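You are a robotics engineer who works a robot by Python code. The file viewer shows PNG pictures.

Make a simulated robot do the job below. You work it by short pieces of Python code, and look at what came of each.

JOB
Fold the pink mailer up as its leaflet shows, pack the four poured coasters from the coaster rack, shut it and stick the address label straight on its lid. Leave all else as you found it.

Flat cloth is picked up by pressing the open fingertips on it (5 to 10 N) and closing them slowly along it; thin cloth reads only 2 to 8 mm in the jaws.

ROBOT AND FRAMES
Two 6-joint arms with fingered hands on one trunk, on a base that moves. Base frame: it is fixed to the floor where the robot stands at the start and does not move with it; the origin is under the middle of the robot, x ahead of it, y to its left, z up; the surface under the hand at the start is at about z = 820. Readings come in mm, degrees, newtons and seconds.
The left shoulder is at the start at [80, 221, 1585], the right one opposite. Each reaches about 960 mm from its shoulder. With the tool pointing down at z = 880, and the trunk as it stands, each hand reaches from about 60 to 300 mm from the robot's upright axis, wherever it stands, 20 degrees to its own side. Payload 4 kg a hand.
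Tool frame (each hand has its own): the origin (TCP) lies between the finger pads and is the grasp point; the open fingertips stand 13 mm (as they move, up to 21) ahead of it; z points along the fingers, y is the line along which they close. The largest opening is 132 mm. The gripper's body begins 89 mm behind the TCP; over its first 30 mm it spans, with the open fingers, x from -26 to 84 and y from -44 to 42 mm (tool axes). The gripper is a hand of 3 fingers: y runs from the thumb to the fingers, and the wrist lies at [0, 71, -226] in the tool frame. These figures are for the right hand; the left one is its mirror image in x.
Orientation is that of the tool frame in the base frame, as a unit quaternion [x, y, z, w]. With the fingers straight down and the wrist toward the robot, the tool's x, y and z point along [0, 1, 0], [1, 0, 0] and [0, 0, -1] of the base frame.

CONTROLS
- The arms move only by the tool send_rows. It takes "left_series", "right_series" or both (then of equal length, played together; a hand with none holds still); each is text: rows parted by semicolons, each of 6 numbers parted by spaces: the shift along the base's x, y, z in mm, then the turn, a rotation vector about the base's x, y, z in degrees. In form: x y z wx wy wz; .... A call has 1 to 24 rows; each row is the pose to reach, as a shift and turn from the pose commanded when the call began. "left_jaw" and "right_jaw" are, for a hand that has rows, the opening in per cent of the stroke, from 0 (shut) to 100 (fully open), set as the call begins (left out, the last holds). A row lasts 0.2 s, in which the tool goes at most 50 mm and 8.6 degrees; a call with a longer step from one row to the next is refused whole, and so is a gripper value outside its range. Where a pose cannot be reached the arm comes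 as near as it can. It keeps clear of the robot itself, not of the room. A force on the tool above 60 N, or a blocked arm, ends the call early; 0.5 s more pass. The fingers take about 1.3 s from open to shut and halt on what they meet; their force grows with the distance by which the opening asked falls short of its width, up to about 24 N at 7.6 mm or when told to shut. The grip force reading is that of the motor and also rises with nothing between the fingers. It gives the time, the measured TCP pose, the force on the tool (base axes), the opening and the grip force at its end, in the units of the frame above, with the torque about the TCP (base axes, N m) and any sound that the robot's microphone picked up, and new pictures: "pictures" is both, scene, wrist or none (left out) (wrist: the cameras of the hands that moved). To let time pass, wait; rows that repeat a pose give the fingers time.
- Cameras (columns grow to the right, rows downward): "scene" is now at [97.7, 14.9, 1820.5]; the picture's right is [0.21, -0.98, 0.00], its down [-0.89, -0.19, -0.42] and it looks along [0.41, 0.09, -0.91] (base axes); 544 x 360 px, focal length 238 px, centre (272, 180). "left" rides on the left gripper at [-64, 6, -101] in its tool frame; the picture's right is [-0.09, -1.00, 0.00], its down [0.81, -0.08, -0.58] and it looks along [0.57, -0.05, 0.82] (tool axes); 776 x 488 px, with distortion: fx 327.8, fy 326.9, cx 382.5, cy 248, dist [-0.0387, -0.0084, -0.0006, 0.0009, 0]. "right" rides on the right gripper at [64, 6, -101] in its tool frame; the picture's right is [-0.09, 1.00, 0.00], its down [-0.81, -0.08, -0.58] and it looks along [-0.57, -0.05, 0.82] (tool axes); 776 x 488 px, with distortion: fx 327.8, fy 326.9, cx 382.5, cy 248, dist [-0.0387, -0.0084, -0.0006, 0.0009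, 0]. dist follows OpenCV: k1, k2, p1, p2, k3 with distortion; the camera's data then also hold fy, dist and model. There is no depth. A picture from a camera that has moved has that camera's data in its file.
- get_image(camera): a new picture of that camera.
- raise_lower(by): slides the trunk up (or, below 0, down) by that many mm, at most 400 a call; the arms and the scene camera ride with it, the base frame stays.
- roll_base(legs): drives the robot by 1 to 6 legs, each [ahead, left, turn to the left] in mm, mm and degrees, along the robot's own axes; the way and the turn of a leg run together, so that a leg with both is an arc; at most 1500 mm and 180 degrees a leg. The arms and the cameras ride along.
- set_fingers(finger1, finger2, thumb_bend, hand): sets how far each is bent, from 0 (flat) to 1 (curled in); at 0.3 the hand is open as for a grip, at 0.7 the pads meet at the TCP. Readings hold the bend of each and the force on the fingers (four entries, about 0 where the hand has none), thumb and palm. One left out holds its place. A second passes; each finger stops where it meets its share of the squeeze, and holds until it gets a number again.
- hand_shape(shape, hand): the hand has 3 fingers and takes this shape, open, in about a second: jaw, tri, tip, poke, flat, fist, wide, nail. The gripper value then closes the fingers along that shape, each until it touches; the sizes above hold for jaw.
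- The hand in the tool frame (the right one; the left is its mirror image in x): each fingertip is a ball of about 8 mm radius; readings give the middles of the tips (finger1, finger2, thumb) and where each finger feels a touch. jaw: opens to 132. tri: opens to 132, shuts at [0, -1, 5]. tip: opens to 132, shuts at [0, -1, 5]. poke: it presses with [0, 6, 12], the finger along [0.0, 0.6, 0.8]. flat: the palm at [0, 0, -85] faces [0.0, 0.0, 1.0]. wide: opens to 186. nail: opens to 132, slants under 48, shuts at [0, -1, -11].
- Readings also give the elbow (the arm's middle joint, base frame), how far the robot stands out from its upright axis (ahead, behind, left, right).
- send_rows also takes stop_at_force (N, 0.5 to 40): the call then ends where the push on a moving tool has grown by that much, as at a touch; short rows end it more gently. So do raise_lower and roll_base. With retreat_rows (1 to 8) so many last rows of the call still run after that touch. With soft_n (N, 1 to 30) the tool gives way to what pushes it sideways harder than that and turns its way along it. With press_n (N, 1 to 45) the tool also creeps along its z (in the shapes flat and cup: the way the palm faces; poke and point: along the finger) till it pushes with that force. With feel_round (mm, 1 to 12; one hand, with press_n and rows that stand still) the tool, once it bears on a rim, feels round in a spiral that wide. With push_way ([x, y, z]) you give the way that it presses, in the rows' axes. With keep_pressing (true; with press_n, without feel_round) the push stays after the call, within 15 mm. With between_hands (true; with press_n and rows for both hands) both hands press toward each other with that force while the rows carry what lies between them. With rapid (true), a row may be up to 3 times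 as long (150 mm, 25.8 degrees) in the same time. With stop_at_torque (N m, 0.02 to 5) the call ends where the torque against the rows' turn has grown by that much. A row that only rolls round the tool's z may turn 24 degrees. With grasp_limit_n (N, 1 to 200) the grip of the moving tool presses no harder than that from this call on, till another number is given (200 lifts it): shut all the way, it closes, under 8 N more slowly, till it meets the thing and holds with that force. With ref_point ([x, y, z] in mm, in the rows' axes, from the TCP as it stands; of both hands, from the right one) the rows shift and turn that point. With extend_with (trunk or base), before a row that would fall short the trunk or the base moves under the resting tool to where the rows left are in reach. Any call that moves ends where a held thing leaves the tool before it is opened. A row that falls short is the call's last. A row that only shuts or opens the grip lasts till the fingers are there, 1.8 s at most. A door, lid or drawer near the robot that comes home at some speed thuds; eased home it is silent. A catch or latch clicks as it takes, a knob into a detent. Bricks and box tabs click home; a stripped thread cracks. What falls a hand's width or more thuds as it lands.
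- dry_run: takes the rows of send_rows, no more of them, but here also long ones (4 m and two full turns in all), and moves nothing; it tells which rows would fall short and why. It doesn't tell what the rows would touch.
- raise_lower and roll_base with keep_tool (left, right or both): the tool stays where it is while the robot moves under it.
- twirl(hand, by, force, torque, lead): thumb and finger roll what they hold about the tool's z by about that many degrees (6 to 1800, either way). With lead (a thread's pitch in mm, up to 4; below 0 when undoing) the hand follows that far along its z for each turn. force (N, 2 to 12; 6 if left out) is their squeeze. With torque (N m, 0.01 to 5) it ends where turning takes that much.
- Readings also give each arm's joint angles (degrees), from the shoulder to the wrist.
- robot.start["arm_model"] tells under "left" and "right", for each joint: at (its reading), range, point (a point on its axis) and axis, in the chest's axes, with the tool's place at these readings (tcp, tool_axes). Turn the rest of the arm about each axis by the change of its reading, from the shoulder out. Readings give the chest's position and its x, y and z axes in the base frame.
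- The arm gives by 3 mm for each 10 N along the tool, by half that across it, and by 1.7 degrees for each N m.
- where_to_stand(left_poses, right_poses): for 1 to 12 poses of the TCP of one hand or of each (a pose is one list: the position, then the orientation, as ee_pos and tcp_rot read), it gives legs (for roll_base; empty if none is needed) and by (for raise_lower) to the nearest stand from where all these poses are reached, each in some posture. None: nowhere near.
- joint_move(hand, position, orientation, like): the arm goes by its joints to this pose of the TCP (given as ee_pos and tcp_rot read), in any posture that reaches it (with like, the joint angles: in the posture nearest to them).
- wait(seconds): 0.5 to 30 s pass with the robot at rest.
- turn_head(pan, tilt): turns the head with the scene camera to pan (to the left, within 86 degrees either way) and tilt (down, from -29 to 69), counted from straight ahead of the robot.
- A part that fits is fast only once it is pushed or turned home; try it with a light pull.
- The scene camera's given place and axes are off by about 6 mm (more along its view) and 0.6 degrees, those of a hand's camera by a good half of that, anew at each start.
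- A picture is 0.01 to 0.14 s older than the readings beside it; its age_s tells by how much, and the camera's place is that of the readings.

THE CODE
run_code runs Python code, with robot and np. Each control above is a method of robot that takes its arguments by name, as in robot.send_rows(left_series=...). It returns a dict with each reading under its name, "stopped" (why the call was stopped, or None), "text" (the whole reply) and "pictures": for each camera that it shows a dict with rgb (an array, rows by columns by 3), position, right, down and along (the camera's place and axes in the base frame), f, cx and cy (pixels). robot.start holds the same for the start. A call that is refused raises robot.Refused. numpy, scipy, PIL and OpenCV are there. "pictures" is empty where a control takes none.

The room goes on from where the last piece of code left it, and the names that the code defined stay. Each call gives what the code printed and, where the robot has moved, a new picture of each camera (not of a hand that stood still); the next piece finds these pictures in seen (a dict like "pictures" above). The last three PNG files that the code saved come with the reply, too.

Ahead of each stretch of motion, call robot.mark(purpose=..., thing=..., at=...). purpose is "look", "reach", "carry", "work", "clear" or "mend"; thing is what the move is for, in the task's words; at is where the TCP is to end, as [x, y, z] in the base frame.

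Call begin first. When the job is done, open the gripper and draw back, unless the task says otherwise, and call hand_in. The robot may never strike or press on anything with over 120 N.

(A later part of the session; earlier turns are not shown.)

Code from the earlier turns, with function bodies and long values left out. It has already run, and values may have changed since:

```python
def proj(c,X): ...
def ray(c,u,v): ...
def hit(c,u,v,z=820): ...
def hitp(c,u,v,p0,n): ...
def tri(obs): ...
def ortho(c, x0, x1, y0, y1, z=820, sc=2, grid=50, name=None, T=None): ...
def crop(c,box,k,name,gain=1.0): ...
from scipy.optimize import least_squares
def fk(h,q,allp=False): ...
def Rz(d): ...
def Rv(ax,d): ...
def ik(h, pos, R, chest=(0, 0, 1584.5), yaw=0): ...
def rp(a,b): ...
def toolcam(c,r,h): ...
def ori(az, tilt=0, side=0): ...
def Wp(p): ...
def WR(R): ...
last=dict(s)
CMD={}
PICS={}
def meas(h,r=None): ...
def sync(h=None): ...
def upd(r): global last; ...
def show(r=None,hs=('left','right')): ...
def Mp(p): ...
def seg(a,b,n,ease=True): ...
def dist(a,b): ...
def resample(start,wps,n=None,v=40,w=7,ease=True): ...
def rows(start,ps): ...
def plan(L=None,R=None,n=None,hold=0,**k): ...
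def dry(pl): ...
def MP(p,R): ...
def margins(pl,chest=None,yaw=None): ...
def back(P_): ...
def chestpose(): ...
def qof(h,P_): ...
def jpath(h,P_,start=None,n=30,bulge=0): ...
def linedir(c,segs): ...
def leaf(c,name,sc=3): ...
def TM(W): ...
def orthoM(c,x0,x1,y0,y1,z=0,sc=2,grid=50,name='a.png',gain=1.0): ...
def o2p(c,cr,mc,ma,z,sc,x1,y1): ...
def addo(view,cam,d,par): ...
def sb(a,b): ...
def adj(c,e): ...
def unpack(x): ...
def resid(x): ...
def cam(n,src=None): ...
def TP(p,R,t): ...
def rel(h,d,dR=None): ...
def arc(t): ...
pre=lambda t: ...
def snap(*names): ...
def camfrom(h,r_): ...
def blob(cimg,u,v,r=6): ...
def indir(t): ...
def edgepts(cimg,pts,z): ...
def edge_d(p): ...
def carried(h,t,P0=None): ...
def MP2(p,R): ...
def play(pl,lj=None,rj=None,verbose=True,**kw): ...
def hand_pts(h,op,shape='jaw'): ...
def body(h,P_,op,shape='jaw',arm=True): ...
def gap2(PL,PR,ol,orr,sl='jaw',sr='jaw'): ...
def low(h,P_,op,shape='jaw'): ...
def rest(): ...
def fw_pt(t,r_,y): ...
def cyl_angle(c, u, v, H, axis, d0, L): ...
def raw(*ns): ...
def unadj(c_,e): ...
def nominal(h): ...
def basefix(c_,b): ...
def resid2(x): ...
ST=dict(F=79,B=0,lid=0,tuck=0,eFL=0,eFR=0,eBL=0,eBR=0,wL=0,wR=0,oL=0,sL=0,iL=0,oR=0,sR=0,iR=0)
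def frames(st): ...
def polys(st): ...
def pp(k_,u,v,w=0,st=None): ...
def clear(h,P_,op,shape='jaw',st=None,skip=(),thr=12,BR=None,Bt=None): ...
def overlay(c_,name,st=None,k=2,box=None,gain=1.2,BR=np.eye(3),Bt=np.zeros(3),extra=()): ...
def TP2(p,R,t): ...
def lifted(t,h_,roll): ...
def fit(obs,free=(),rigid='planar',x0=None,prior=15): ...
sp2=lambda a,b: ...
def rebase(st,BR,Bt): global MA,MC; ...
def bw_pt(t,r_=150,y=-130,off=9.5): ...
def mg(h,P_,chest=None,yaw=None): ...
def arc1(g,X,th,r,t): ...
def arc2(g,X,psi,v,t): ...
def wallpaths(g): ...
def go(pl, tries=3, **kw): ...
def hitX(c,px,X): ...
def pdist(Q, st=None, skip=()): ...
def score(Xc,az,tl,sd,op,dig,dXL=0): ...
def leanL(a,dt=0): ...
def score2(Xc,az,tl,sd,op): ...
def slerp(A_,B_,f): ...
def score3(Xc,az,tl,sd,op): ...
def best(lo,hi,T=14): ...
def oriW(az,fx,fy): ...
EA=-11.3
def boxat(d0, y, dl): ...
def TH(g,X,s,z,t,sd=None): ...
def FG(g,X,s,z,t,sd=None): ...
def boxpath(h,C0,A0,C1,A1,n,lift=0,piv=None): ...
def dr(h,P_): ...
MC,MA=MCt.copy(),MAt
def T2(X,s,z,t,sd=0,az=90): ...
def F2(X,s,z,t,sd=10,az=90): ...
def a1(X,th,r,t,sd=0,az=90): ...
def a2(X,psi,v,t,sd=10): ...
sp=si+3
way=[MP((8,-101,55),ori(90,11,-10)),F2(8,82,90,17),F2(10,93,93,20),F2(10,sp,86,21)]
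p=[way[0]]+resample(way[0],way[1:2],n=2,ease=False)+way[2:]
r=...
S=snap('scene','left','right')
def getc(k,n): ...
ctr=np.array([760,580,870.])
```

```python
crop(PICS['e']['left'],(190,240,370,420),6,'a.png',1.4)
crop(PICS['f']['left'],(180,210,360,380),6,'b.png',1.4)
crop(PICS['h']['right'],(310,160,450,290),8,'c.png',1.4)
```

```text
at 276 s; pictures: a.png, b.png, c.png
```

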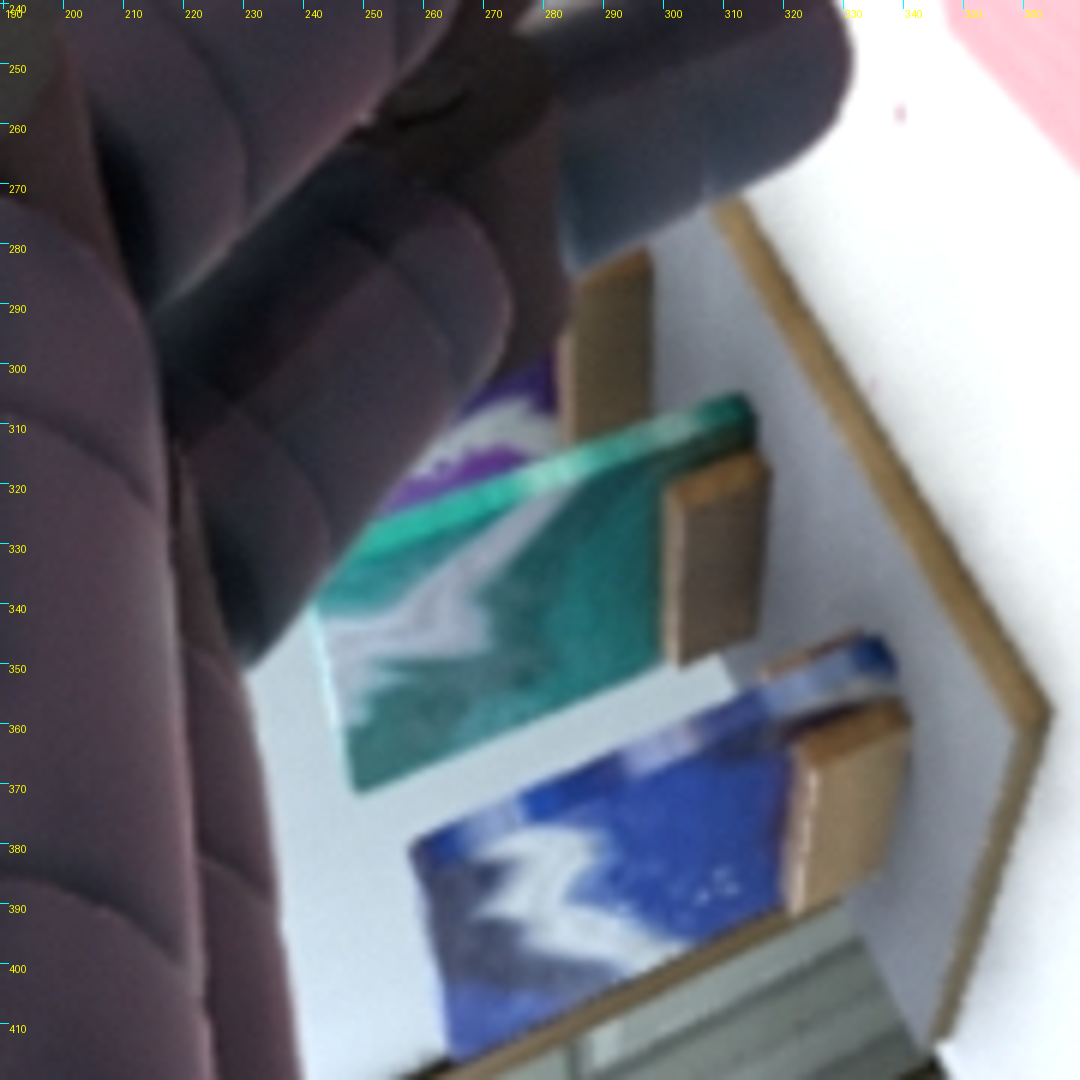

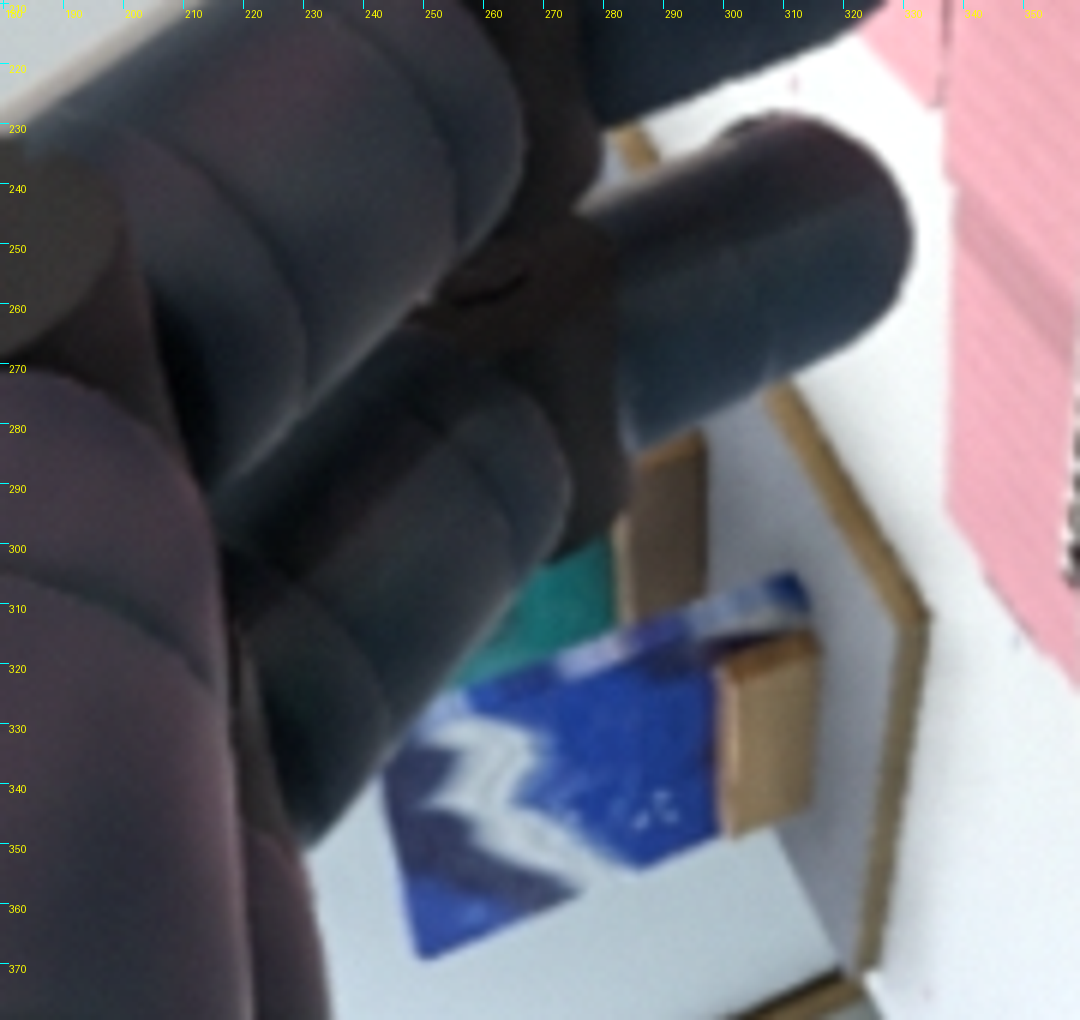

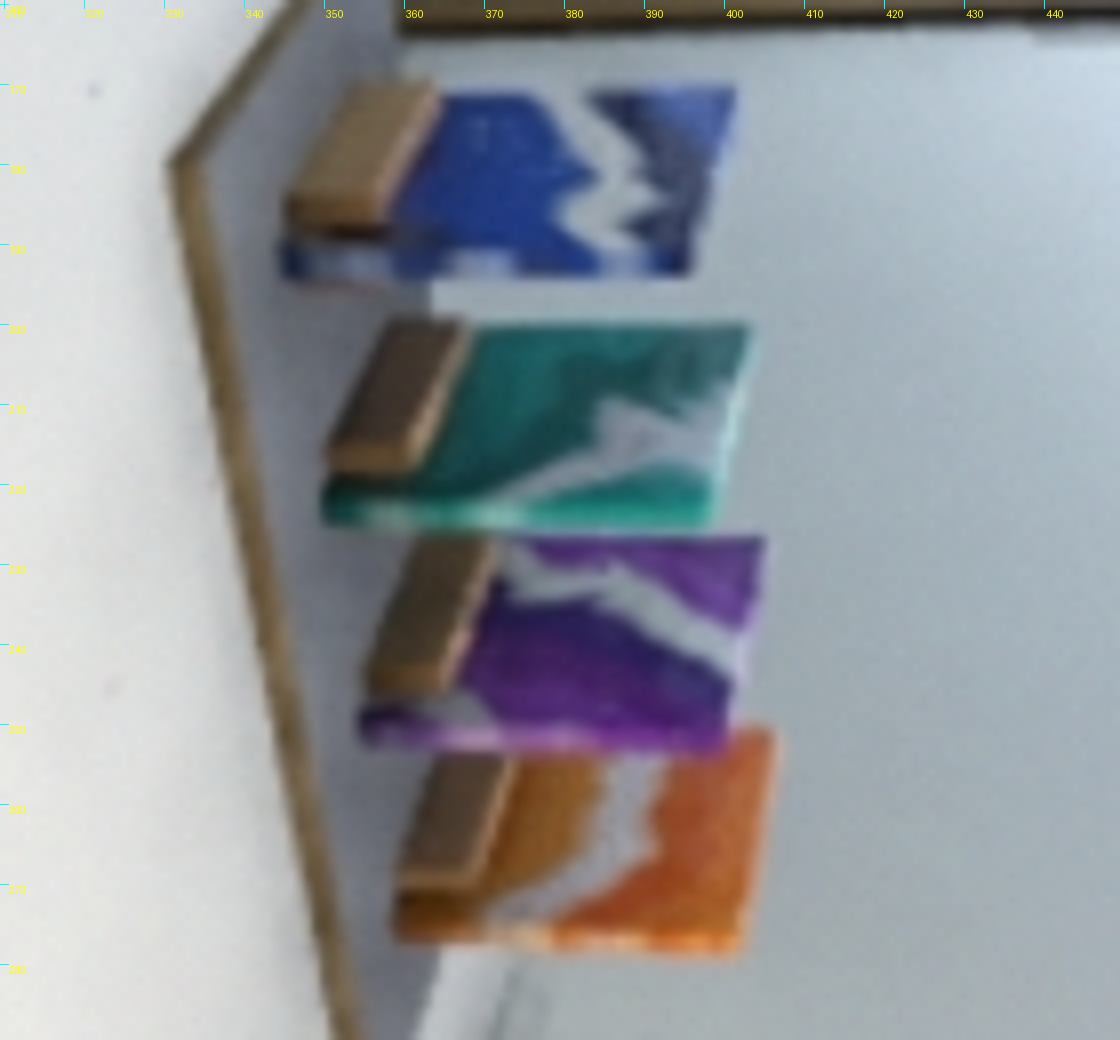

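```python
ch,ce,cf,cw,cs=PICS['h']['right'],PICS['e']['left'],PICS['f']['left'],PICS['swung']['left'],PICS['locked']['scene']
# (cam, i, depth(-1 front,+1 back), side(+1 left), top(1/0), px)
CO=[(ch,0,-1,1,1,(401.5,170)),(ch,0,1,-1,1,(396,194)),(ch,0,1,-1,0,(344.5,194.3)),(ch,1,-1,1,1,(403.7,199.7)),(ch,1,1,-1,1,(398.3,225.3)),(ch,1,1,-1,0,(349.8,225)),
(ch,2,-1,1,1,(405.3,226.3)),(ch,2,1,-1,1,(400.3,253.8)),(ch,2,1,-1,0,(354.5,252.5)),(ch,3,-1,1,1,(407.2,250.3)),(ch,3,1,-1,1,(402.5,279)),(ch,3,1,-1,0,(358.5,277.3)),
(ce,0,1,-1,1,(257.5,380)),(ce,0,-1,1,1,(264.5,416.5)),(ce,0,1,-1,0,(335,345.5)),(ce,0,-1,-1,0,(339.5,351.5)),(ce,1,-1,1,1,(248.5,372)),(ce,1,1,-1,0,(312.5,305)),(ce,1,-1,-1,0,(316,312)),
(cf,0,-1,1,1,(249,370)),(cf,0,1,-1,0,(311,304.5)),(cf,0,-1,-1,0,(314.5,311)),
(cw,0,1,-1,0,(651.5,338)),(cw,0,-1,-1,0,(659,332)),(cw,0,1,-1,1,(679,444)),(cw,0,-1,-1,1,(686,447.5)),(cw,1,-1,1,1,(716.5,468)),(cw,2,-1,1,1,(666.5,475.5)),
(cs,0,0,1,1,(207.5,124)),(cs,1,0,1,1,(215.7,114)),(cs,2,0,1,1,(223.5,104)),(cs,3,0,1,1,(231.5,94.3)),(cs,0,-1,-1,0,(227.5,144)),(cs,1,-1,-1,0,(235.5,134)),(cs,2,-1,-1,0,(243,124.3)),(cs,3,-1,-1,0,(250,115))]
def cpt(x,i,d,s,t): return np.array([x[0],x[1],x[2]])+Rz(x[3])@np.array([i*x[4]+d*x[7]/2,s*x[5]/2,t*x[6]])
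so=least_squares(lambda x:np.concatenate([(proj(c,cpt(x,i,d,s,t))-px)*(1.5 if c is cs else 1) for c,i,d,s,t,px in CO]),[680,590,830,-10,65,95,95,8],loss='soft_l1')
RK=so.x;print(RK.round(1));print(np.abs(so.fun).reshape(-1,2).max(1).round(1))
def Kp(p): return Rz(-RK[3])@(np.array(p)-RK[:3])
for o in ([(cw,682,357),(ce,321,364),(cf,299,322),(ch,357,186)],[(cw,750,368),(ce,321,392),(cf,301,349.5),(ch,364,171)],[(cw,677,331),(ce,341,359),(cf,316,317.5),(ch,345.5,184.5)],[(cw,650,304),(ce,359,360),(cf,329,313),(ch,334,180)]):
    X,e=tri(o);print(Kp(X).round(1),np.abs(e).max().round(1))
```

```text
[679.1 599.8 830.8 -11.9  65.8  95.   93.6   9.6]
[2.5 1.8 2.6 1.9 1.7 2.3 1.8 1.6 2.1 1.2 1.2 2.1 1.7 1.1 1.6 1.1 0.6 2.  3.4 0.9 0.1 1.1 2.2 0.3 0.9 5.3 0.8 1.4 1.2 1.4 1.1 1.  0.8 0.8 0.9 1. ]
[ -2.2 -28.4  18.9] 2.0
[-9.5 37.1 18.6] 3.1
[ -6.8 -29.7  -4.1] 1.8
[-36.4 -81.1  -4.8] 2.1
at 276 s; pictures: none, as the robot has not moved
```

```python
def KP(p,R): return (RK[:3]+Rz(RK[3])@np.array(p,float),Rz(RK[3])@R)
AL=13
def pickP(i,dx=0,dz=0,al=None): return KP((i*RK[4]-4+dx,0,48+dz),ori(90,0,-(90-(al or AL))))
def stand(y,hd,gap=45):
    # base centre so that the front is 'gap' from the bench edge
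    dl=np.radians(hd-EA);d=255*np.cos(dl)+150*abs(np.sin(dl))+gap
    return np.array([353.06+0.1997*y-d/np.cos(np.radians(EA)),y])
def qs(h,P_,ch,hd):
    o=ik(h,P_[0],P_[1],ch,hd);return [(q,m) for q,m in o if q[5]<=0][0] if o else (None,None)
MCk,MAk=MC.copy(),MA
for by,bd in ((290,95),(330,105)):
  MC,MA=boxat(bd,by,0)
  for y in (300,360,420):
    for hd in (-11,5):
      for cz in (1555,1480,1420):
        ch_=np.r_[stand(y,hd),cz]
        Ps=[pickP(0,-70),pickP(0),pickP(3),pickP(3,0,40),MP((5,0,14),ori(-90,0,AL)),MP((5,0,100),ori(-90,0,AL))]
        o=[qs('left',P_,ch_,hd) for P_ in Ps]
        print(by,y,hd,cz,[None if m is None else int(m) for q,m in o],[None if q is None else q[[0,1,5,6]].round().astype(int).tolist() for q,m in (o[0],o[2],o[4])])
MC,MA=MCk.copy(),MAk
```

```text
290 300 -11 1555 [21, 29, None, None, 21, 9] [[62, 3, -94, -35], None, [-39, -1, -94, -43]]
290 300 -11 1480 [16, 26, None, 37, 10, 0] [[62, -6, -98, -18], None, [-39, -4, -104, -51]]
290 300 -11 1420 [14, 24, 43, 42, 3, -7] [[62, -11, -101, -7], [32, 21, -72, -10], [-39, -4, -112, -58]]
290 300 5 1555 [26, None, None, None, 28, 15] [[31, 15, -82, -38], None, [-48, 13, -87, -46]]
290 300 5 1480 [29, 36, None, None, 16, 5] [[31, 1, -85, -16], None, [-48, 9, -98, -55]]
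290 300 5 1420 [27, 35, None, 21, 9, -1] [[31, -3, -87, -5], None, [-48, 8, -106, -62]]
290 360 -11 1555 [26, 34, None, None, 18, 5] [[55, -5, -89, -32], None, [-46, 6, -97, -37]]
290 360 -11 1480 [22, 33, 29, 48, 6, -4] [[55, -14, -92, -17], [26, 24, -66, -25], [-46, 2, -108, -45]]
290 360 -11 1420 [20, 31, 49, 48, 0, -11] [[55, -18, -94, -7], [26, 15, -66, -7], [-46, 2, -116, -52]]
290 360 5 1555 [37, 13, None, None, 26, 12] [[24, 5, -77, -32], None, [-54, 20, -88, -39]]
290 360 5 1480 [36, 43, None, None, 14, 3] [[24, -5, -78, -14], None, [-54, 15, -101, -49]]
290 360 5 1420 [35, 42, None, 38, 6, -3] [[24, -10, -79, -3], None, [-54, 14, -109, -56]]
290 420 -11 1555 [33, 42, None, None, 17, 3] [[45, -12, -81, -32], None, [-52, 14, -98, -31]]
290 420 -11 1480 [32, 42, 40, 55, 5, -6] [[45, -21, -83, -17], [18, 17, -59, -21], [-52, 10, -110, -39]]
290 420 -11 1420 [30, 41, 56, 55, -3, -13] [[45, -25, -84, -8], [18, 10, -59, -4], [-52, 9, -118, -46]]
290 420 5 1555 [45, 32, None, None, 26, 12] [[13, -1, -69, -31], None, [-60, 32, -85, -30]]
290 420 5 1480 [46, 51, None, None, 13, 1] [[13, -11, -69, -14], None, [-60, 22, -101, -42]]
290 420 5 1420 [45, 51, 28, 46, 5, -5] [[13, -15, -70, -3], [-2, 31, -55, -18], [-60, 20, -110, -50]]
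330 300 -11 1555 [21, 29, None, None, 24, 13] [[62, 3, -94, -35], None, [-32, -4, -90, -48]]
330 300 -11 1480 [16, 26, None, 37, 15, 4] [[62, -6, -98, -18], None, [-32, -6, -100, -56]]
330 300 -11 1420 [14, 24, 43, 42, 7, -3] [[62, -11, -101, -7], [32, 21, -72, -10], [-32, -7, -108, -63]]
330 300 5 1555 [26, None, None, None, 30, 18] [[31, 15, -82, -38], None, [-42, 11, -84, -51]]
330 300 5 1480 [29, 36, None, None, 20, 9] [[31, 1, -85, -16], None, [-42, 7, -95, -60]]
330 300 5 1420 [27, 35, None, 21, 12, 2] [[31, -3, -87, -5], None, [-42, 6, -102, -67]]
330 360 -11 1555 [26, 34, None, None, 20, 8] [[55, -5, -89, -32], None, [-40, 2, -94, -41]]
330 360 -11 1480 [22, 33, 29, 48, 10, 0] [[55, -14, -92, -17], [26, 24, -66, -25], [-40, -1, -105, -50]]
330 360 -11 1420 [20, 31, 49, 48, 2, -8] [[55, -18, -94, -7], [26, 15, -66, -7], [-40, -1, -113, -57]]
330 360 5 1555 [37, 13, None, None, 28, 15] [[24, 5, -77, -32], None, [-49, 17, -87, -44]]
330 360 5 1480 [36, 43, None, None, 16, 5] [[24, -5, -78, -14], None, [-49, 12, -98, -54]]
330 360 5 1420 [35, 42, None, 38, 8, -1] [[24, -10, -79, -3], None, [-49, 11, -106, -61]]
330 420 -11 1555 [33, 42, None, None, 18, 5] [[45, -12, -81, -32], None, [-47, 9, -97, -35]]
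330 420 -11 1480 [32, 42, 40, 55, 6, -4] [[45, -21, -83, -17], [18, 17, -59, -21], [-47, 6, -108, -44]]
330 420 -11 1420 [30, 41, 56, 55, -1, -11] [[45, -25, -84, -8], [18, 10, -59, -4], [-47, 5, -116, -51]]
330 420 5 1555 [45, 32, None, None, 28, 13] [[13, -1, -69, -31], None, [-55, 25, -86, -37]]
330 420 5 1480 [46, 51, None, None, 15, 3] [[13, -11, -69, -14], None, [-55, 18, -100, -47]]
330 420 5 1420 [45, 51, 28, 46, 6, -3] [[13, -15, -70, -3], [-2, 31, -55, -18], [-55, 17, -108, -54]]
at 276 s; pictures: none, as the robot has not moved
```

```python
def qual(h,P_,ch,hd):
    q,m=qs(h,P_,ch,hd)
    if q is None: return -99
    inw=377*np.sin(np.radians(-q[1]))*np.sin(np.radians(q[0])) if q[1]<0 else 0
    return min(m,(38-inw)/2)
out=[]
for al in (13,18):
 for by,bd in ((290,95),(330,110),(340,135)):
  MC,MA=boxat(bd,by,0);best_=[]
  Ps=[pickP(0,-40,15,al),pickP(0,0,0,al),pickP(0,0,35,al),pickP(3,0,0,al),MP((5,0,14),ori(-90,0,al)),MP((0,0,95),ori(-90,0,al+15))]
  for y in range(280,481,20):
    for hd in (-11,-7,-3,1,5):
      for cz in range(1400,1541,20):
        ch_=np.r_[stand(y,hd,35),cz];o=[qual('left',P_,ch_,hd) for P_ in Ps];best_.append((min(o),y,hd,cz,np.round(o).tolist()))
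  best_.sort(key=lambda e:-e[0]);print(al,by,bd)
  for b in best_[:3]: print('   ',b[1:])
MC,MA=MCk.copy(),MAk
print(last['stands out'])
```

```text
13 290 95
    (280, -7, 1440, [6.0, 18.0, 13.0, 19.0, 8.0, 6.0])
    (280, -3, 1420, [10.0, 19.0, 17.0, 19.0, 7.0, 5.0])
    (280, 1, 1400, [13.0, 19.0, 19.0, 19.0, 6.0, 5.0])
13 330 110
    (280, 1, 1400, [13.0, 19.0, 19.0, 19.0, 10.0, 10.0])
    (280, -3, 1420, [10.0, 19.0, 17.0, 19.0, 11.0, 11.0])
    (300, 1, 1400, [9.0, 19.0, 17.0, 19.0, 8.0, 8.0])
13 340 135
    (280, 1, 1400, [13.0, 19.0, 19.0, 19.0, 13.0, 13.0])
    (320, 5, 1400, [12.0, 19.0, 18.0, 19.0, 11.0, 11.0])
    (280, -3, 1420, [10.0, 19.0, 17.0, 19.0, 14.0, 14.0])
18 290 95
    (280, -3, 1440, [11.0, 19.0, 18.0, 19.0, 12.0, 10.0])
    (280, 1, 1420, [15.0, 19.0, 19.0, 17.0, 11.0, 10.0])
    (320, 1, 1440, [9.0, 18.0, 15.0, 19.0, 10.0, 8.0])
18 330 110
    (280, 1, 1420, [15.0, 19.0, 19.0, 17.0, 16.0, 16.0])
    (280, 1, 1400, [13.0, 19.0, 19.0, 19.0, 13.0, 14.0])
    (320, 5, 1420, [13.0, 19.0, 19.0, 15.0, 14.0, 13.0])
18 340 135
    (280, 1, 1420, [15.0, 19.0, 19.0, 17.0, 18.0, 19.0])
    (300, 5, 1400, [15.0, 19.0, 19.0, 19.0, 15.0, 16.0])
    (280, 1, 1400, [13.0, 19.0, 19.0, 19.0, 16.0, 17.0])
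[516.0, 290.0, 300.0, 322.0]
at 276 s; pictures: none, as the robot has not moved
```

```python
cl,cr,cs=[PICS['locked'][k] for k in ('left','right','scene')]
MC=Wp((2,2,0))
NS=np.r_[stand(280,0,35),1420];print(NS)
B0_=np.array(last['robot x, y, heading'],float)
def before(P_,dz=0):
    # pose now that rides to P_ in the new stand
    Rr=Rz(B0_[2]-0);p=np.r_[B0_[:2],0]+Rr@(P_[0]-np.r_[NS[:2],0]);return (p+[0,0,dz],Rr@P_[1])
AL=17
MCk,MAk=MC.copy(),MA
MCt,MAt=boxat(112,325,0)
Lride=before(pickP(0,-75,45,24));print('Lride',Lride[0].round(),qof('left',Lride).round(),mg('left',Lride),qs('left',pickP(0,-75,45,24),NS,0))
RPn=ori(90,13,-15);Rp=MP((5,-105,56),RPn);print('pinch',mg('right',Rp))
MC,MA=MCt.copy(),MAt
Rp2=MP((5,-105,56),RPn);print('pinch end',mg('right',Rp2),qof('right',Rp2).round())
print(clear('left',Lride,112,'wide',thr=80),low('left',Lride,112))
Rpark=MP((10,-215,170),ori(85,68,5));Rride=before(Rpark);print(Rride[0].round(),qof('right',Rride).round(),qs('right',Rpark,NS,0))
MC,MA=MCk.copy(),MAk
print(qof('left',CMD['left']).round())
```

```text
[  88.3  280.  1420. ]
Lride [534. 523. 924.] [ 42.   0.   0.  67.  71. -89.  -7.] 26 (array([ 42.2,  -6.5,   0. ,  97.9,  72. , -96.9,  15.3]), np.float64(18.057008055911027))
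pinch 9
pinch end 17 [-41.  12.   0.  68. -26. -97. -28.]
{'F': (40, 't_mid'), 'eFL': (35, 't_dist'), 'eBL': (55, 't_dist'), 'oL': (28, 't_dist'), 'sL': (28, 't_dist'), 'iL': (33, 't_dist')} (np.float64(80.5), 'f_dist')
[486.  11. 992.] [ 22.  -8.   0.  98.  27. -97. -93.] (array([  22.7,   -7. ,    0. ,  119.8,   30.8, -117.3,  -81.8]), np.float64(-2.313759128303758))
[ -6.   6.   0.  69.   3. -94. -23.]
at 276 s; pictures: none, as the robot has not moved
```

```python
Lride=before(pickP(0,-75,55,24))
up=MP((12,58,92),ori(0,30,-12))
mid=MP((-15,130,125),slerp(ori(0,30,-12),Rz(-MA)@Lride[1],.35))
pL=resample(CMD['left'],[up,mid,Lride]);margins({'left':pL})
for a in pL: print(Mp(a[0]).round(),clear('left',a,0,thr=20),gap2(a,Rp,0,30)[0])
MC,MA=MCt.copy(),MAt
for p_,R_ in (((-20,-215,120),ori(80,72,0)),((-10,-210,110),ori(75,70,-10)),((-30,-200,100),ori(70,65,-10)),((0,-200,100),ori(70,60,-20))):
    Rpark=MP(p_,R_);Rr_=before(Rpark);print(p_,qual('right',Rpark,NS,0),qual('right',Rpark,NS+[0,0,135],0),qual('right',Rr_,*chestpose()),Rr_[0].round(),low('right',Rpark,24),Mp(Rpark[0]+Rpark[1]@[0,71,-226]).round())
MC,MA=MCk.copy(),MAk
```

```text
left [18, 15, 11, 11, 11, 11, 10, 10, 12, 13, 14, 16, 18, 19, 21, 22, 24, 25]
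[13. 57. 28.] {'floor': (11, 't_dist'), 'F': (7, 't_prox'), 'eBL': (17, 'f_mid'), 'oL': (20, 'f_mid'), 'sL': (13, 'f_mid'), 'iL': (13, 'f_mid')} 53
[12. 57. 55.] {'F': (14, 't_mid'), 'sL': (18, 'f_mid'), 'iL': (18, 'f_mid')} 66
[12. 58. 86.] {} 66
[ 8. 68. 97.] {} 70
[  3.  82. 103.] {} 79
[ -3.  97. 110.] {} 91
[ -8. 113. 117.] {} 105
[-15. 129. 124.] {} 121
[-18. 145. 123.] {} 140
[-22. 160. 122.] {} 159
[-25. 176. 120.] {} 178
[-28. 191. 119.] {} 196
[-31. 205. 117.] {} 213
[-34. 218. 116.] {} 215
[-37. 230. 114.] {} 217
[-39. 241. 113.] {} 218
[-41. 250. 112.] {} 219
[-43. 258. 111.] {} 219
(-20, -215, 120) -6.9443085017738895 -3.6444044055431846 -2.5872103656347214 [456.  14. 942.] (np.float64(72.9), 't_mid') [ -54. -405.  257.]
(-10, -210, 110) -11.070882750414029 -7.18388729415344 -6.122136697695712 [466.  18. 932.] (np.float64(65.4), 't_mid') [ -83. -385.  252.]
(-30, -200, 100) -8.429768753723117 -5.307780118484491 -4.386934210155786 [447.  30. 922.] (np.float64(60.4), 't_mid') [-116. -355.  257.]
(0, -200, 100) 3.207018498304988 4.813515343861569 5.328019937805884 [477.  27. 922.] (np.float64(66.7), 't_mid') [-111. -330.  264.]
at 276 s; pictures: none, as the robot has not moved
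```

```python
MC,MA=MCt.copy(),MAt;o=[]
for X in (-10,10,30):
 for Y in (-200,-230):
  for z in (100,125):
   for az in (75,85,95):
    for t in (55,65,75):
      Rpark=MP((X,Y,z),ori(az,t,0));o.append((min(qual('right',Rpark,NS,0),qual('right',before(Rpark),*chestpose())),X,Y,z,az,t))
o.sort(reverse=True);print(o[:12])
MC,MA=MCk.copy(),MAk
```

```text
[(np.float64(11.066183404016044), 30, -200, 100, 75, 55), (np.float64(10.599272000208813), 30, -200, 100, 95, 75), (np.float64(10.460001481064708), 30, -200, 100, 85, 65), (np.float64(10.20159913087221), 10, -200, 100, 95, 75), (np.float64(9.418098663109106), 10, -200, 100, 85, 55), (np.float64(9.261725987575645), 30, -200, 100, 85, 55), (np.float64(9.158171673161258), 30, -230, 100, 85, 65), (np.float64(9.07501000847769), 30, -200, 125, 85, 65), (np.float64(8.940948056597165), 30, -200, 100, 95, 65), (np.float64(8.875745873907121), 10, -200, 100, 75, 55), (np.float64(8.74454050476784), -10, -200, 100, 85, 55), (np.float64(8.744321363955564), 10, -200, 100, 95, 65)]
at 276 s; pictures: none, as the robot has not moved
```

```python
robot.mark(purpose='clear',thing='pink mailer',at=list(up[0]))
pL=resample(CMD['left'],[up],n=4);pR=resample(CMD['right'],[rel('right',(-3,2,22))],n=2);pR+=[pR[-1]]*2
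r=go({'left':pL,'right':pR},rj=18,pictures='wrist');sync()
c=cam('right',r['pictures']);overlay(c,'a.png',k=2)
```

```text
t 277.7 stopped: None
  left W [512.  314.  911.4] M [12.9 55.5 89.1] err [-0.1 -2.6 -2.9] 0.4deg F [-0.7 -1.  -0.6] open 0.1 grip 24.2 [0.0, 0.0, 0.0, 0.0, 0.0, 0.0]
     tipsM [array([16. , 43. , 88.6]), array([17. , 66.3, 85.6]), array([14.5, 55.4, 89.9])] q [  -4.   -2.    0.   91.    7. -103.  -24.]
  right W [442.2 150.2 905.6] M [   7.5 -122.5   83.3] err [ 1.7 -1.4 -2.9] 0.4deg F [-0.6  0.3  0.7] open 31.6 grip 0.1 [0.0, 0.0, 0.0, 0.0, 0.0, 0.0]
     tipsM [array([ -5.5, -96.7,  84.7]), array([ 17.6, -97.1,  88.4]), array([   9.8, -145.2,   70.1])] q [ -38.   -8.    0.   97.  -17. -103.  -25.]
   ["left joints allow a turn about the tool's z of: [130.0, -200.0]", "right joints allow a turn about the tool's z of: [200.0, -130.0]"]
at 278 s; pictures: scene, right, left, a.png
```

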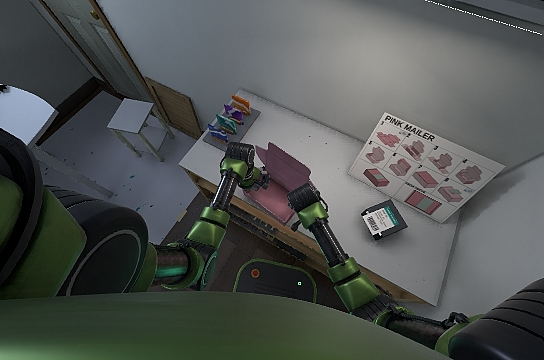

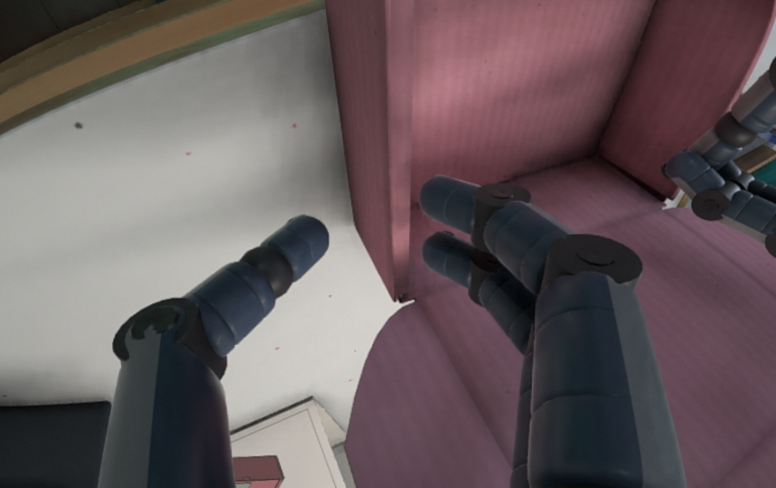

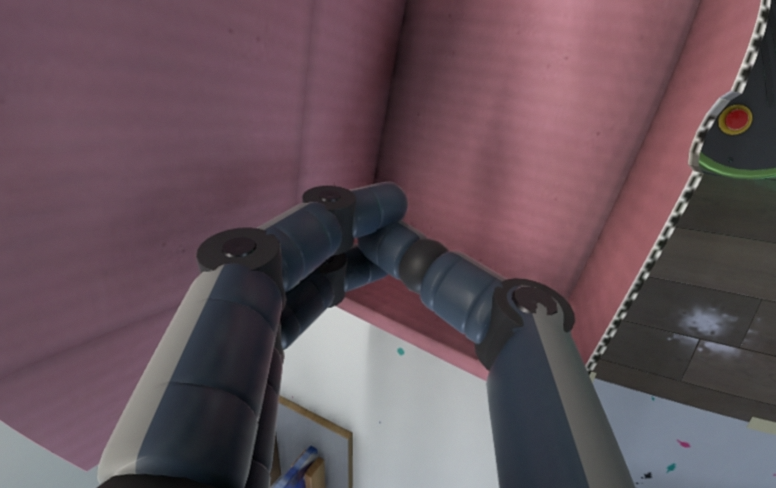

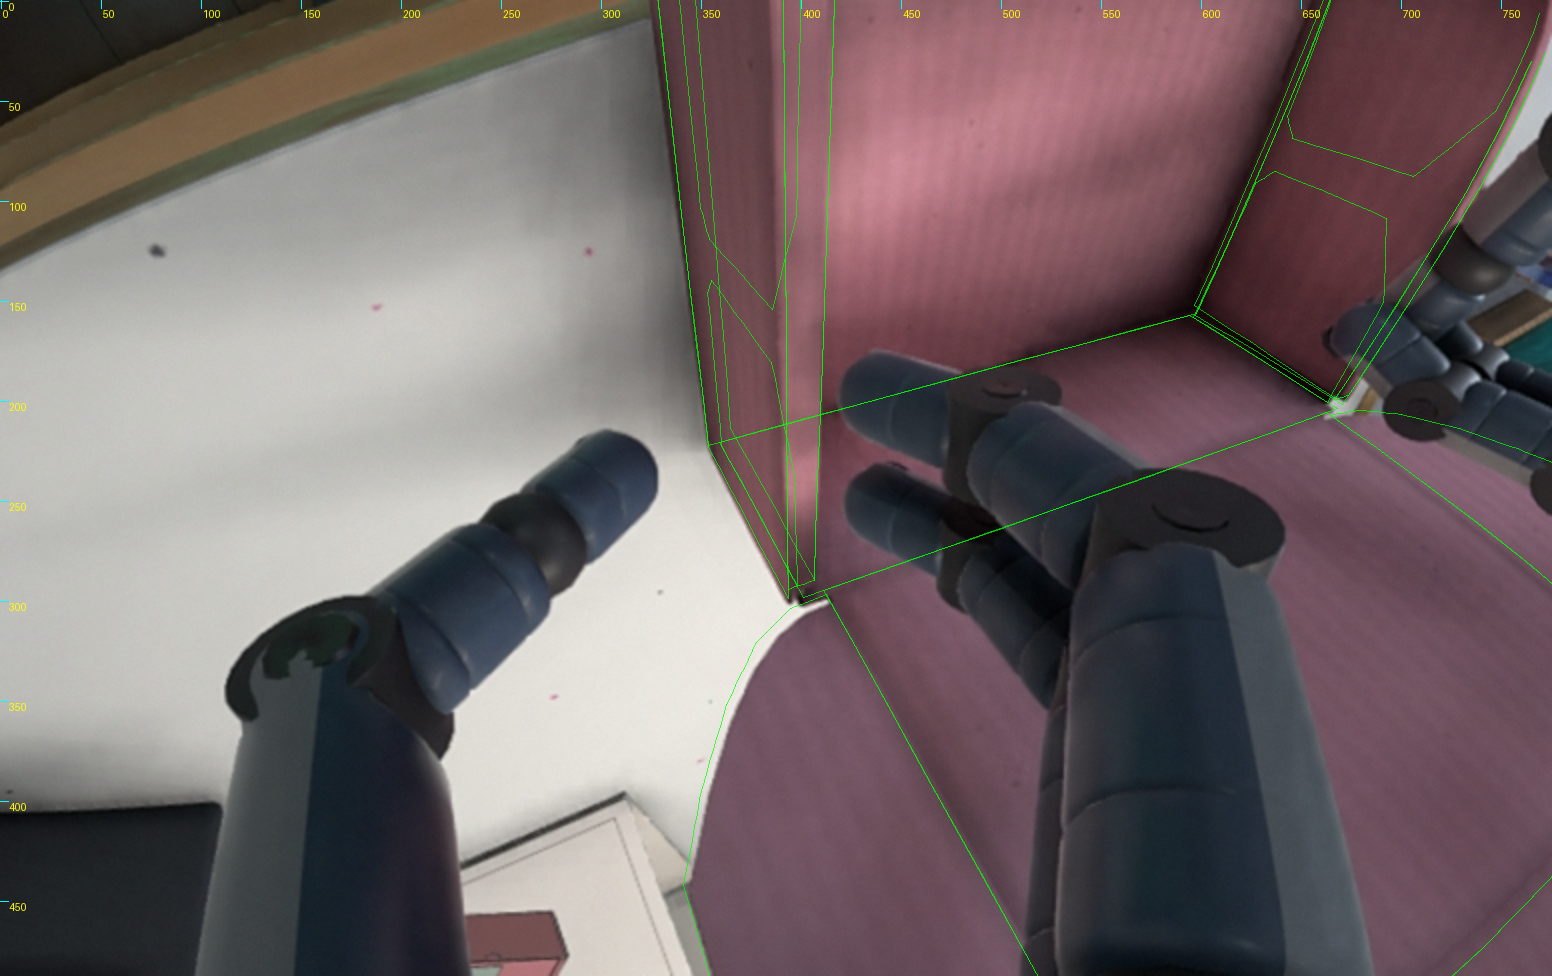

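```python
Rp=MP((5,-105.5,55),RPn)
pL=resample(CMD['left'],[mid,Lride]);n=len(pL)
pR=resample(CMD['right'],[MP((6,-107,87),ori(90,16,-14)),Rp],n=7);pR+=[pR[-1]]*(n-7)
margins({'left':pL,'right':pR});print([gap2(a,b,0,33)[0] for a,b in zip(pL,pR)]);print([clear('right',b,32,thr=4) for b in pR[:7]])
robot.mark(purpose='reach',thing='pink mailer: right wall',at=list(Rp[0]))
r=go({'left':pL,'right':pR})
if not r['stopped']:
    r=play({'right':[CMD['right']]*3},rj=0,grasp_limit_n=10);print(r.get('right_touch'))
if not r['stopped']:
    sync('right');pR,bx=boxpath('right',MC,MA,MCt+[0,0,1],MAt+1.5,7)
    robot.mark(purpose='carry',thing='pink mailer: square it on the bench',at=list(pR[-1][0]))
    r=go({'right':pR});MC,MA=MCt.copy(),MAt
    S=snap('scene','right','left');overlay(S['scene'],'a.png',k=6,box=(200,120,340,250));overlay(S['right'],'b.png',k=2)
```

```text
left [11, 11, 11, 11, 11, 10, 12, 13, 14, 16, 17, 19, 21, 22, 24, 25]
right [11, 10, 8, 7, 8, 9, 9, 9, 9, 9, 9, 9, 9, 9, 9, 9]
[95, 104, 114, 117, 119, 127, 140, 159, 177, 195, 212, 214, 215, 217, 217, 218]
[{}, {}, {}, {}, {}, {}, {}]
t 282.1 stopped: None
  left W [534.1 521.3 934.1] M [-42.  256.6 111.8] err [ 0.3 -1.7  0.3] 0.4deg F [-0.5 -0.2  0. ] open 0.1 grip 23.8 [0.0, 0.0, 0.1, 0.0, 0.1, 0.0]
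     tipsM [array([-33.8, 260. , 121.1]), array([-44.6, 259.1, 100.2]), array([-42.2, 258.4, 112. ])] q [ 42.  -2.   0.  72.  70. -90.  -5.]
  right W [446.2 165.6 878.6] M [   5.6 -106.7   56.3] err [ 0.2 -1.3  1.3] 0.1deg F [-0.4 -0.5 -0.3] open 31.8 grip 0.1 [0.0, 0.0, 0.0, 0.0, 0.0, 0.0]
     tipsM [array([ -6.4, -80.5,  53.2]), array([ 16.3, -81.2,  58.9]), array([   8.1, -131. ,   46.4])] q [ -44.   -1.    0.   85.  -22. -105.  -17.]
   ["left joints allow a turn about the tool's z of: [160.0, -140.0]", "right joints allow a turn about the tool's z of: [190.0, -140.0]"]
t 283.9 stopped: None
  right W [446.1 165.5 878.5] M [   5.6 -106.8   56.2] err [ 0.1 -1.4  1.2] 0.1deg F [-0.7  0.1  0.6] open 5.3 grip 10.5 [5.5, 4.9, 0.0, 0.0, 10.2, 0.0]
     tipsM [array([ -5.5, -94.8,  49.3]), array([ 17.4, -94.2,  57.1]), array([   7.9, -116.5,   50.8])] q [ -44.   -1.    0.   85.  -22. -105.  -17.]
   ["right joints allow a turn about the tool's z of: [190.0, -140.0]"]
[[11.3, 4.7, 3.9], [-12.1, 5.8, 5.2], [0.2, -4.6, 4.7]]
t 286.3 stopped: None
  right W [520.7 221.5 878.2] M [ 54.7 -27.5  55.9] err [ 1.2  2.7 -1.3] 0.4deg F [-0.6 -0.4  0. ] open 5.5 grip 10.0 [5.4, 5.3, 0.1, 0.0, 10.9, 0.0]
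     tipsM [array([ 40.9, -18.2,  50.5]), array([ 63.8, -12.8,  56.8]), array([ 58.8, -36.6,  50.4])] q [-41.  11.   0.  70. -26. -97. -29.]
   ["right joints allow a turn about the tool's z of: [200.0, -130.0]"]
at 286 s; pictures: scene, right, left, a.png, b.png
```

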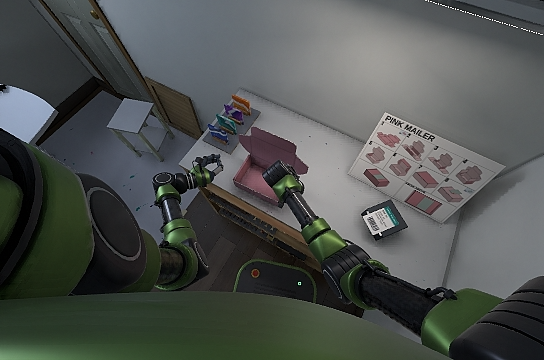

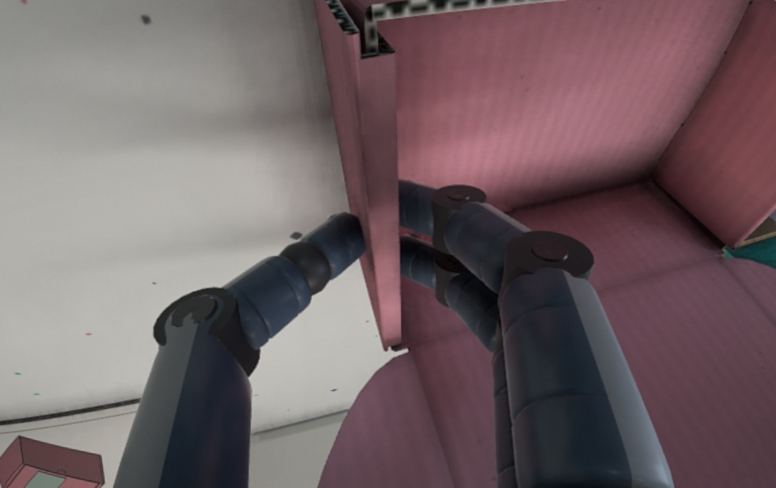

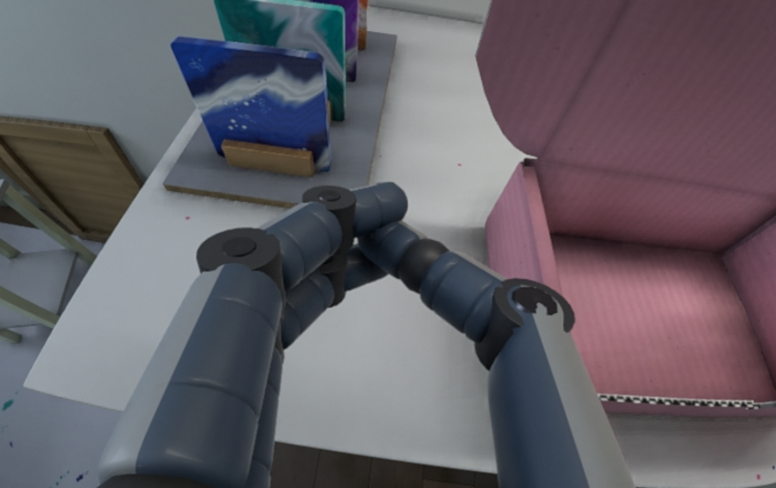

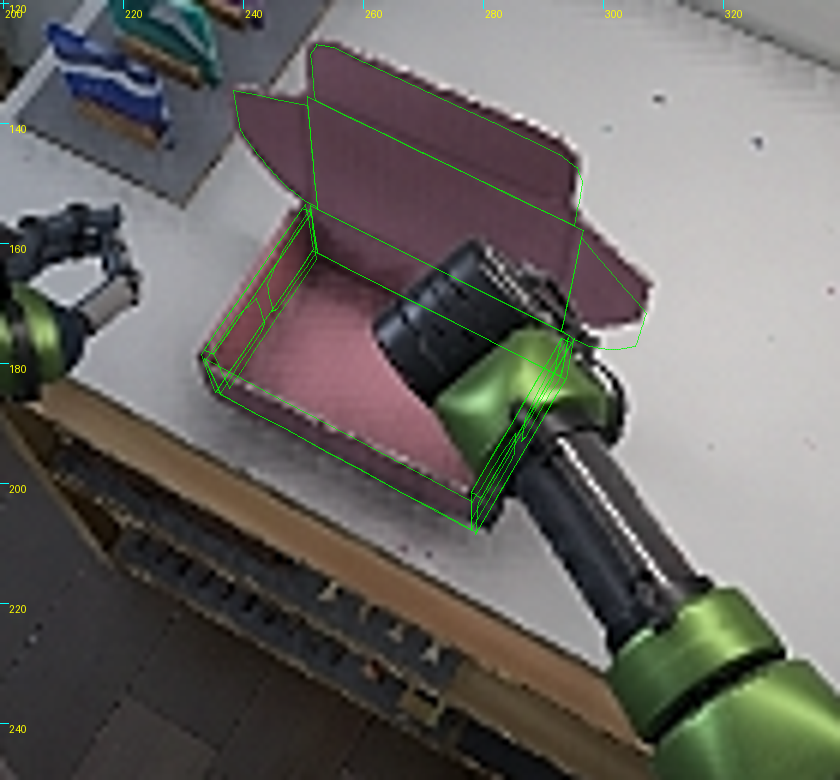

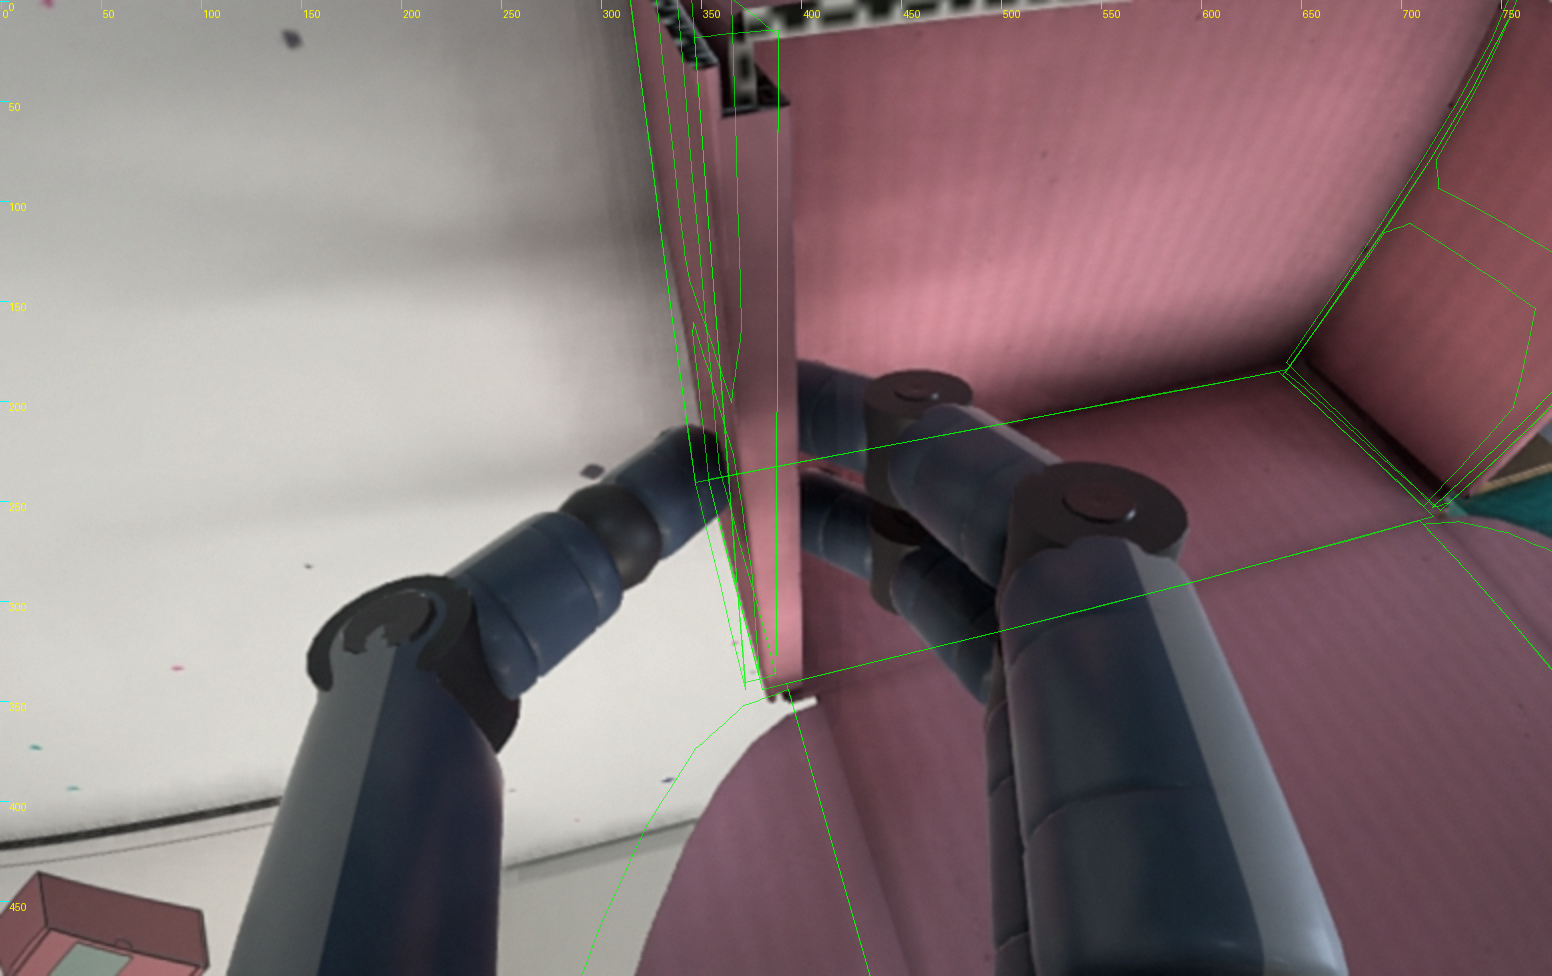

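```python
PICS['rack0']=S
MC=Wp((3,3,0));ST.update(wR=4,lid=0)
Rpark=MP((12,-215,108),ori(88,62,0))
pR=[CMD['right']]*2+resample(CMD['right'],[MP((3,-112,92),ori(90,18,-14)),MP((6,-165,112),ori(89,42,-7)),Rpark]);margins({'right':pR});print([clear('right',b,32,thr=6) for b in pR])
robot.mark(purpose='clear',thing='pink mailer',at=list(Rpark[0]))
r=go({'right':pR},rj=18,grasp_limit_n=200)
if not r['stopped']:
    B0_=np.array(last['robot x, y, heading'],float);d=Rz(-(B0_[2]/2))@np.r_[NS[:2]-B0_[:2],0];leg=[round(d[0],1),round(d[1],1),round(-B0_[2],1)];print(leg)
    robot.mark(purpose='reach',thing='blue coaster',at=list(pickP(0,-75,55,24)[0]))
    r=upd(robot.roll_base(legs=[leg],keep_tool='right'));sync();show(r);print(r['robot x, y, heading'],r['chest position'])
```

```text
right [18, 18, 16, 17, 20, 25, 29, 34, 36, 38, 38]
[{}, {}, {}, {}, {}, {}, {}, {}, {}, {}, {}]
t 290.1 stopped: None
  right W [504.8 114.6 930.9] M [  11.4 -214.7  108.6] err [-0.5  0.4  0.6] 0.5deg F [ 0.2  1.2 -0.3] open 32.6 grip 0.0 [0.0, 0.0, 0.0, 0.0, 0.1, 0.0]
     tipsM [array([  -0.2, -197.7,  128.1]), array([  23.7, -198.1,  128. ]), array([  10.8, -223.8,   84.5])] q [  1. -10.   0.  93.  22. -77. -75.]
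   ["right joints allow a turn about the tool's z of: [270.0, -70.0]"]
[np.float64(37.1), np.float64(143.9), np.float64(-6.1)]
t 293.6 stopped: None
  left W [602.7 617.1 933.8] M [  8.9 297.3 111.5] err [0. 0. 0.] 0.0deg F [ 0.3 -0.   0.6] open 0.1 grip 24.3 [0.0, 0.1, 0.0, 0.0, 0.0, 0.1]
     tipsM [array([ 17.7, 298.2, 120.8]), array([  7.2, 300.3,  99.9]), array([  9.3, 299.1, 111.7])] q [ 42.  -2.   0.  72.  70. -90.  -5.]
  right W [506.8 115.6 931.8] M [  13.1 -213.3  109.5] err [0. 0. 0.] 0.0deg F [-0.3  0.4 -0.6] open 32.6 grip 0.0 [0.0, 0.0, 0.0, 0.1, 0.0, 0.1]
     tipsM [array([   1.6, -196.3,  129. ]), array([  25.5, -196.8,  128.9]), array([  12.6, -222.5,   85.4])] q [ 20.  -8.   0.  92.  22. -86. -98.]
[86.5, 279.1, -0.0] [89.0, 282.2, 1555.1]
at 294 s; pictures: scene, right, left
```

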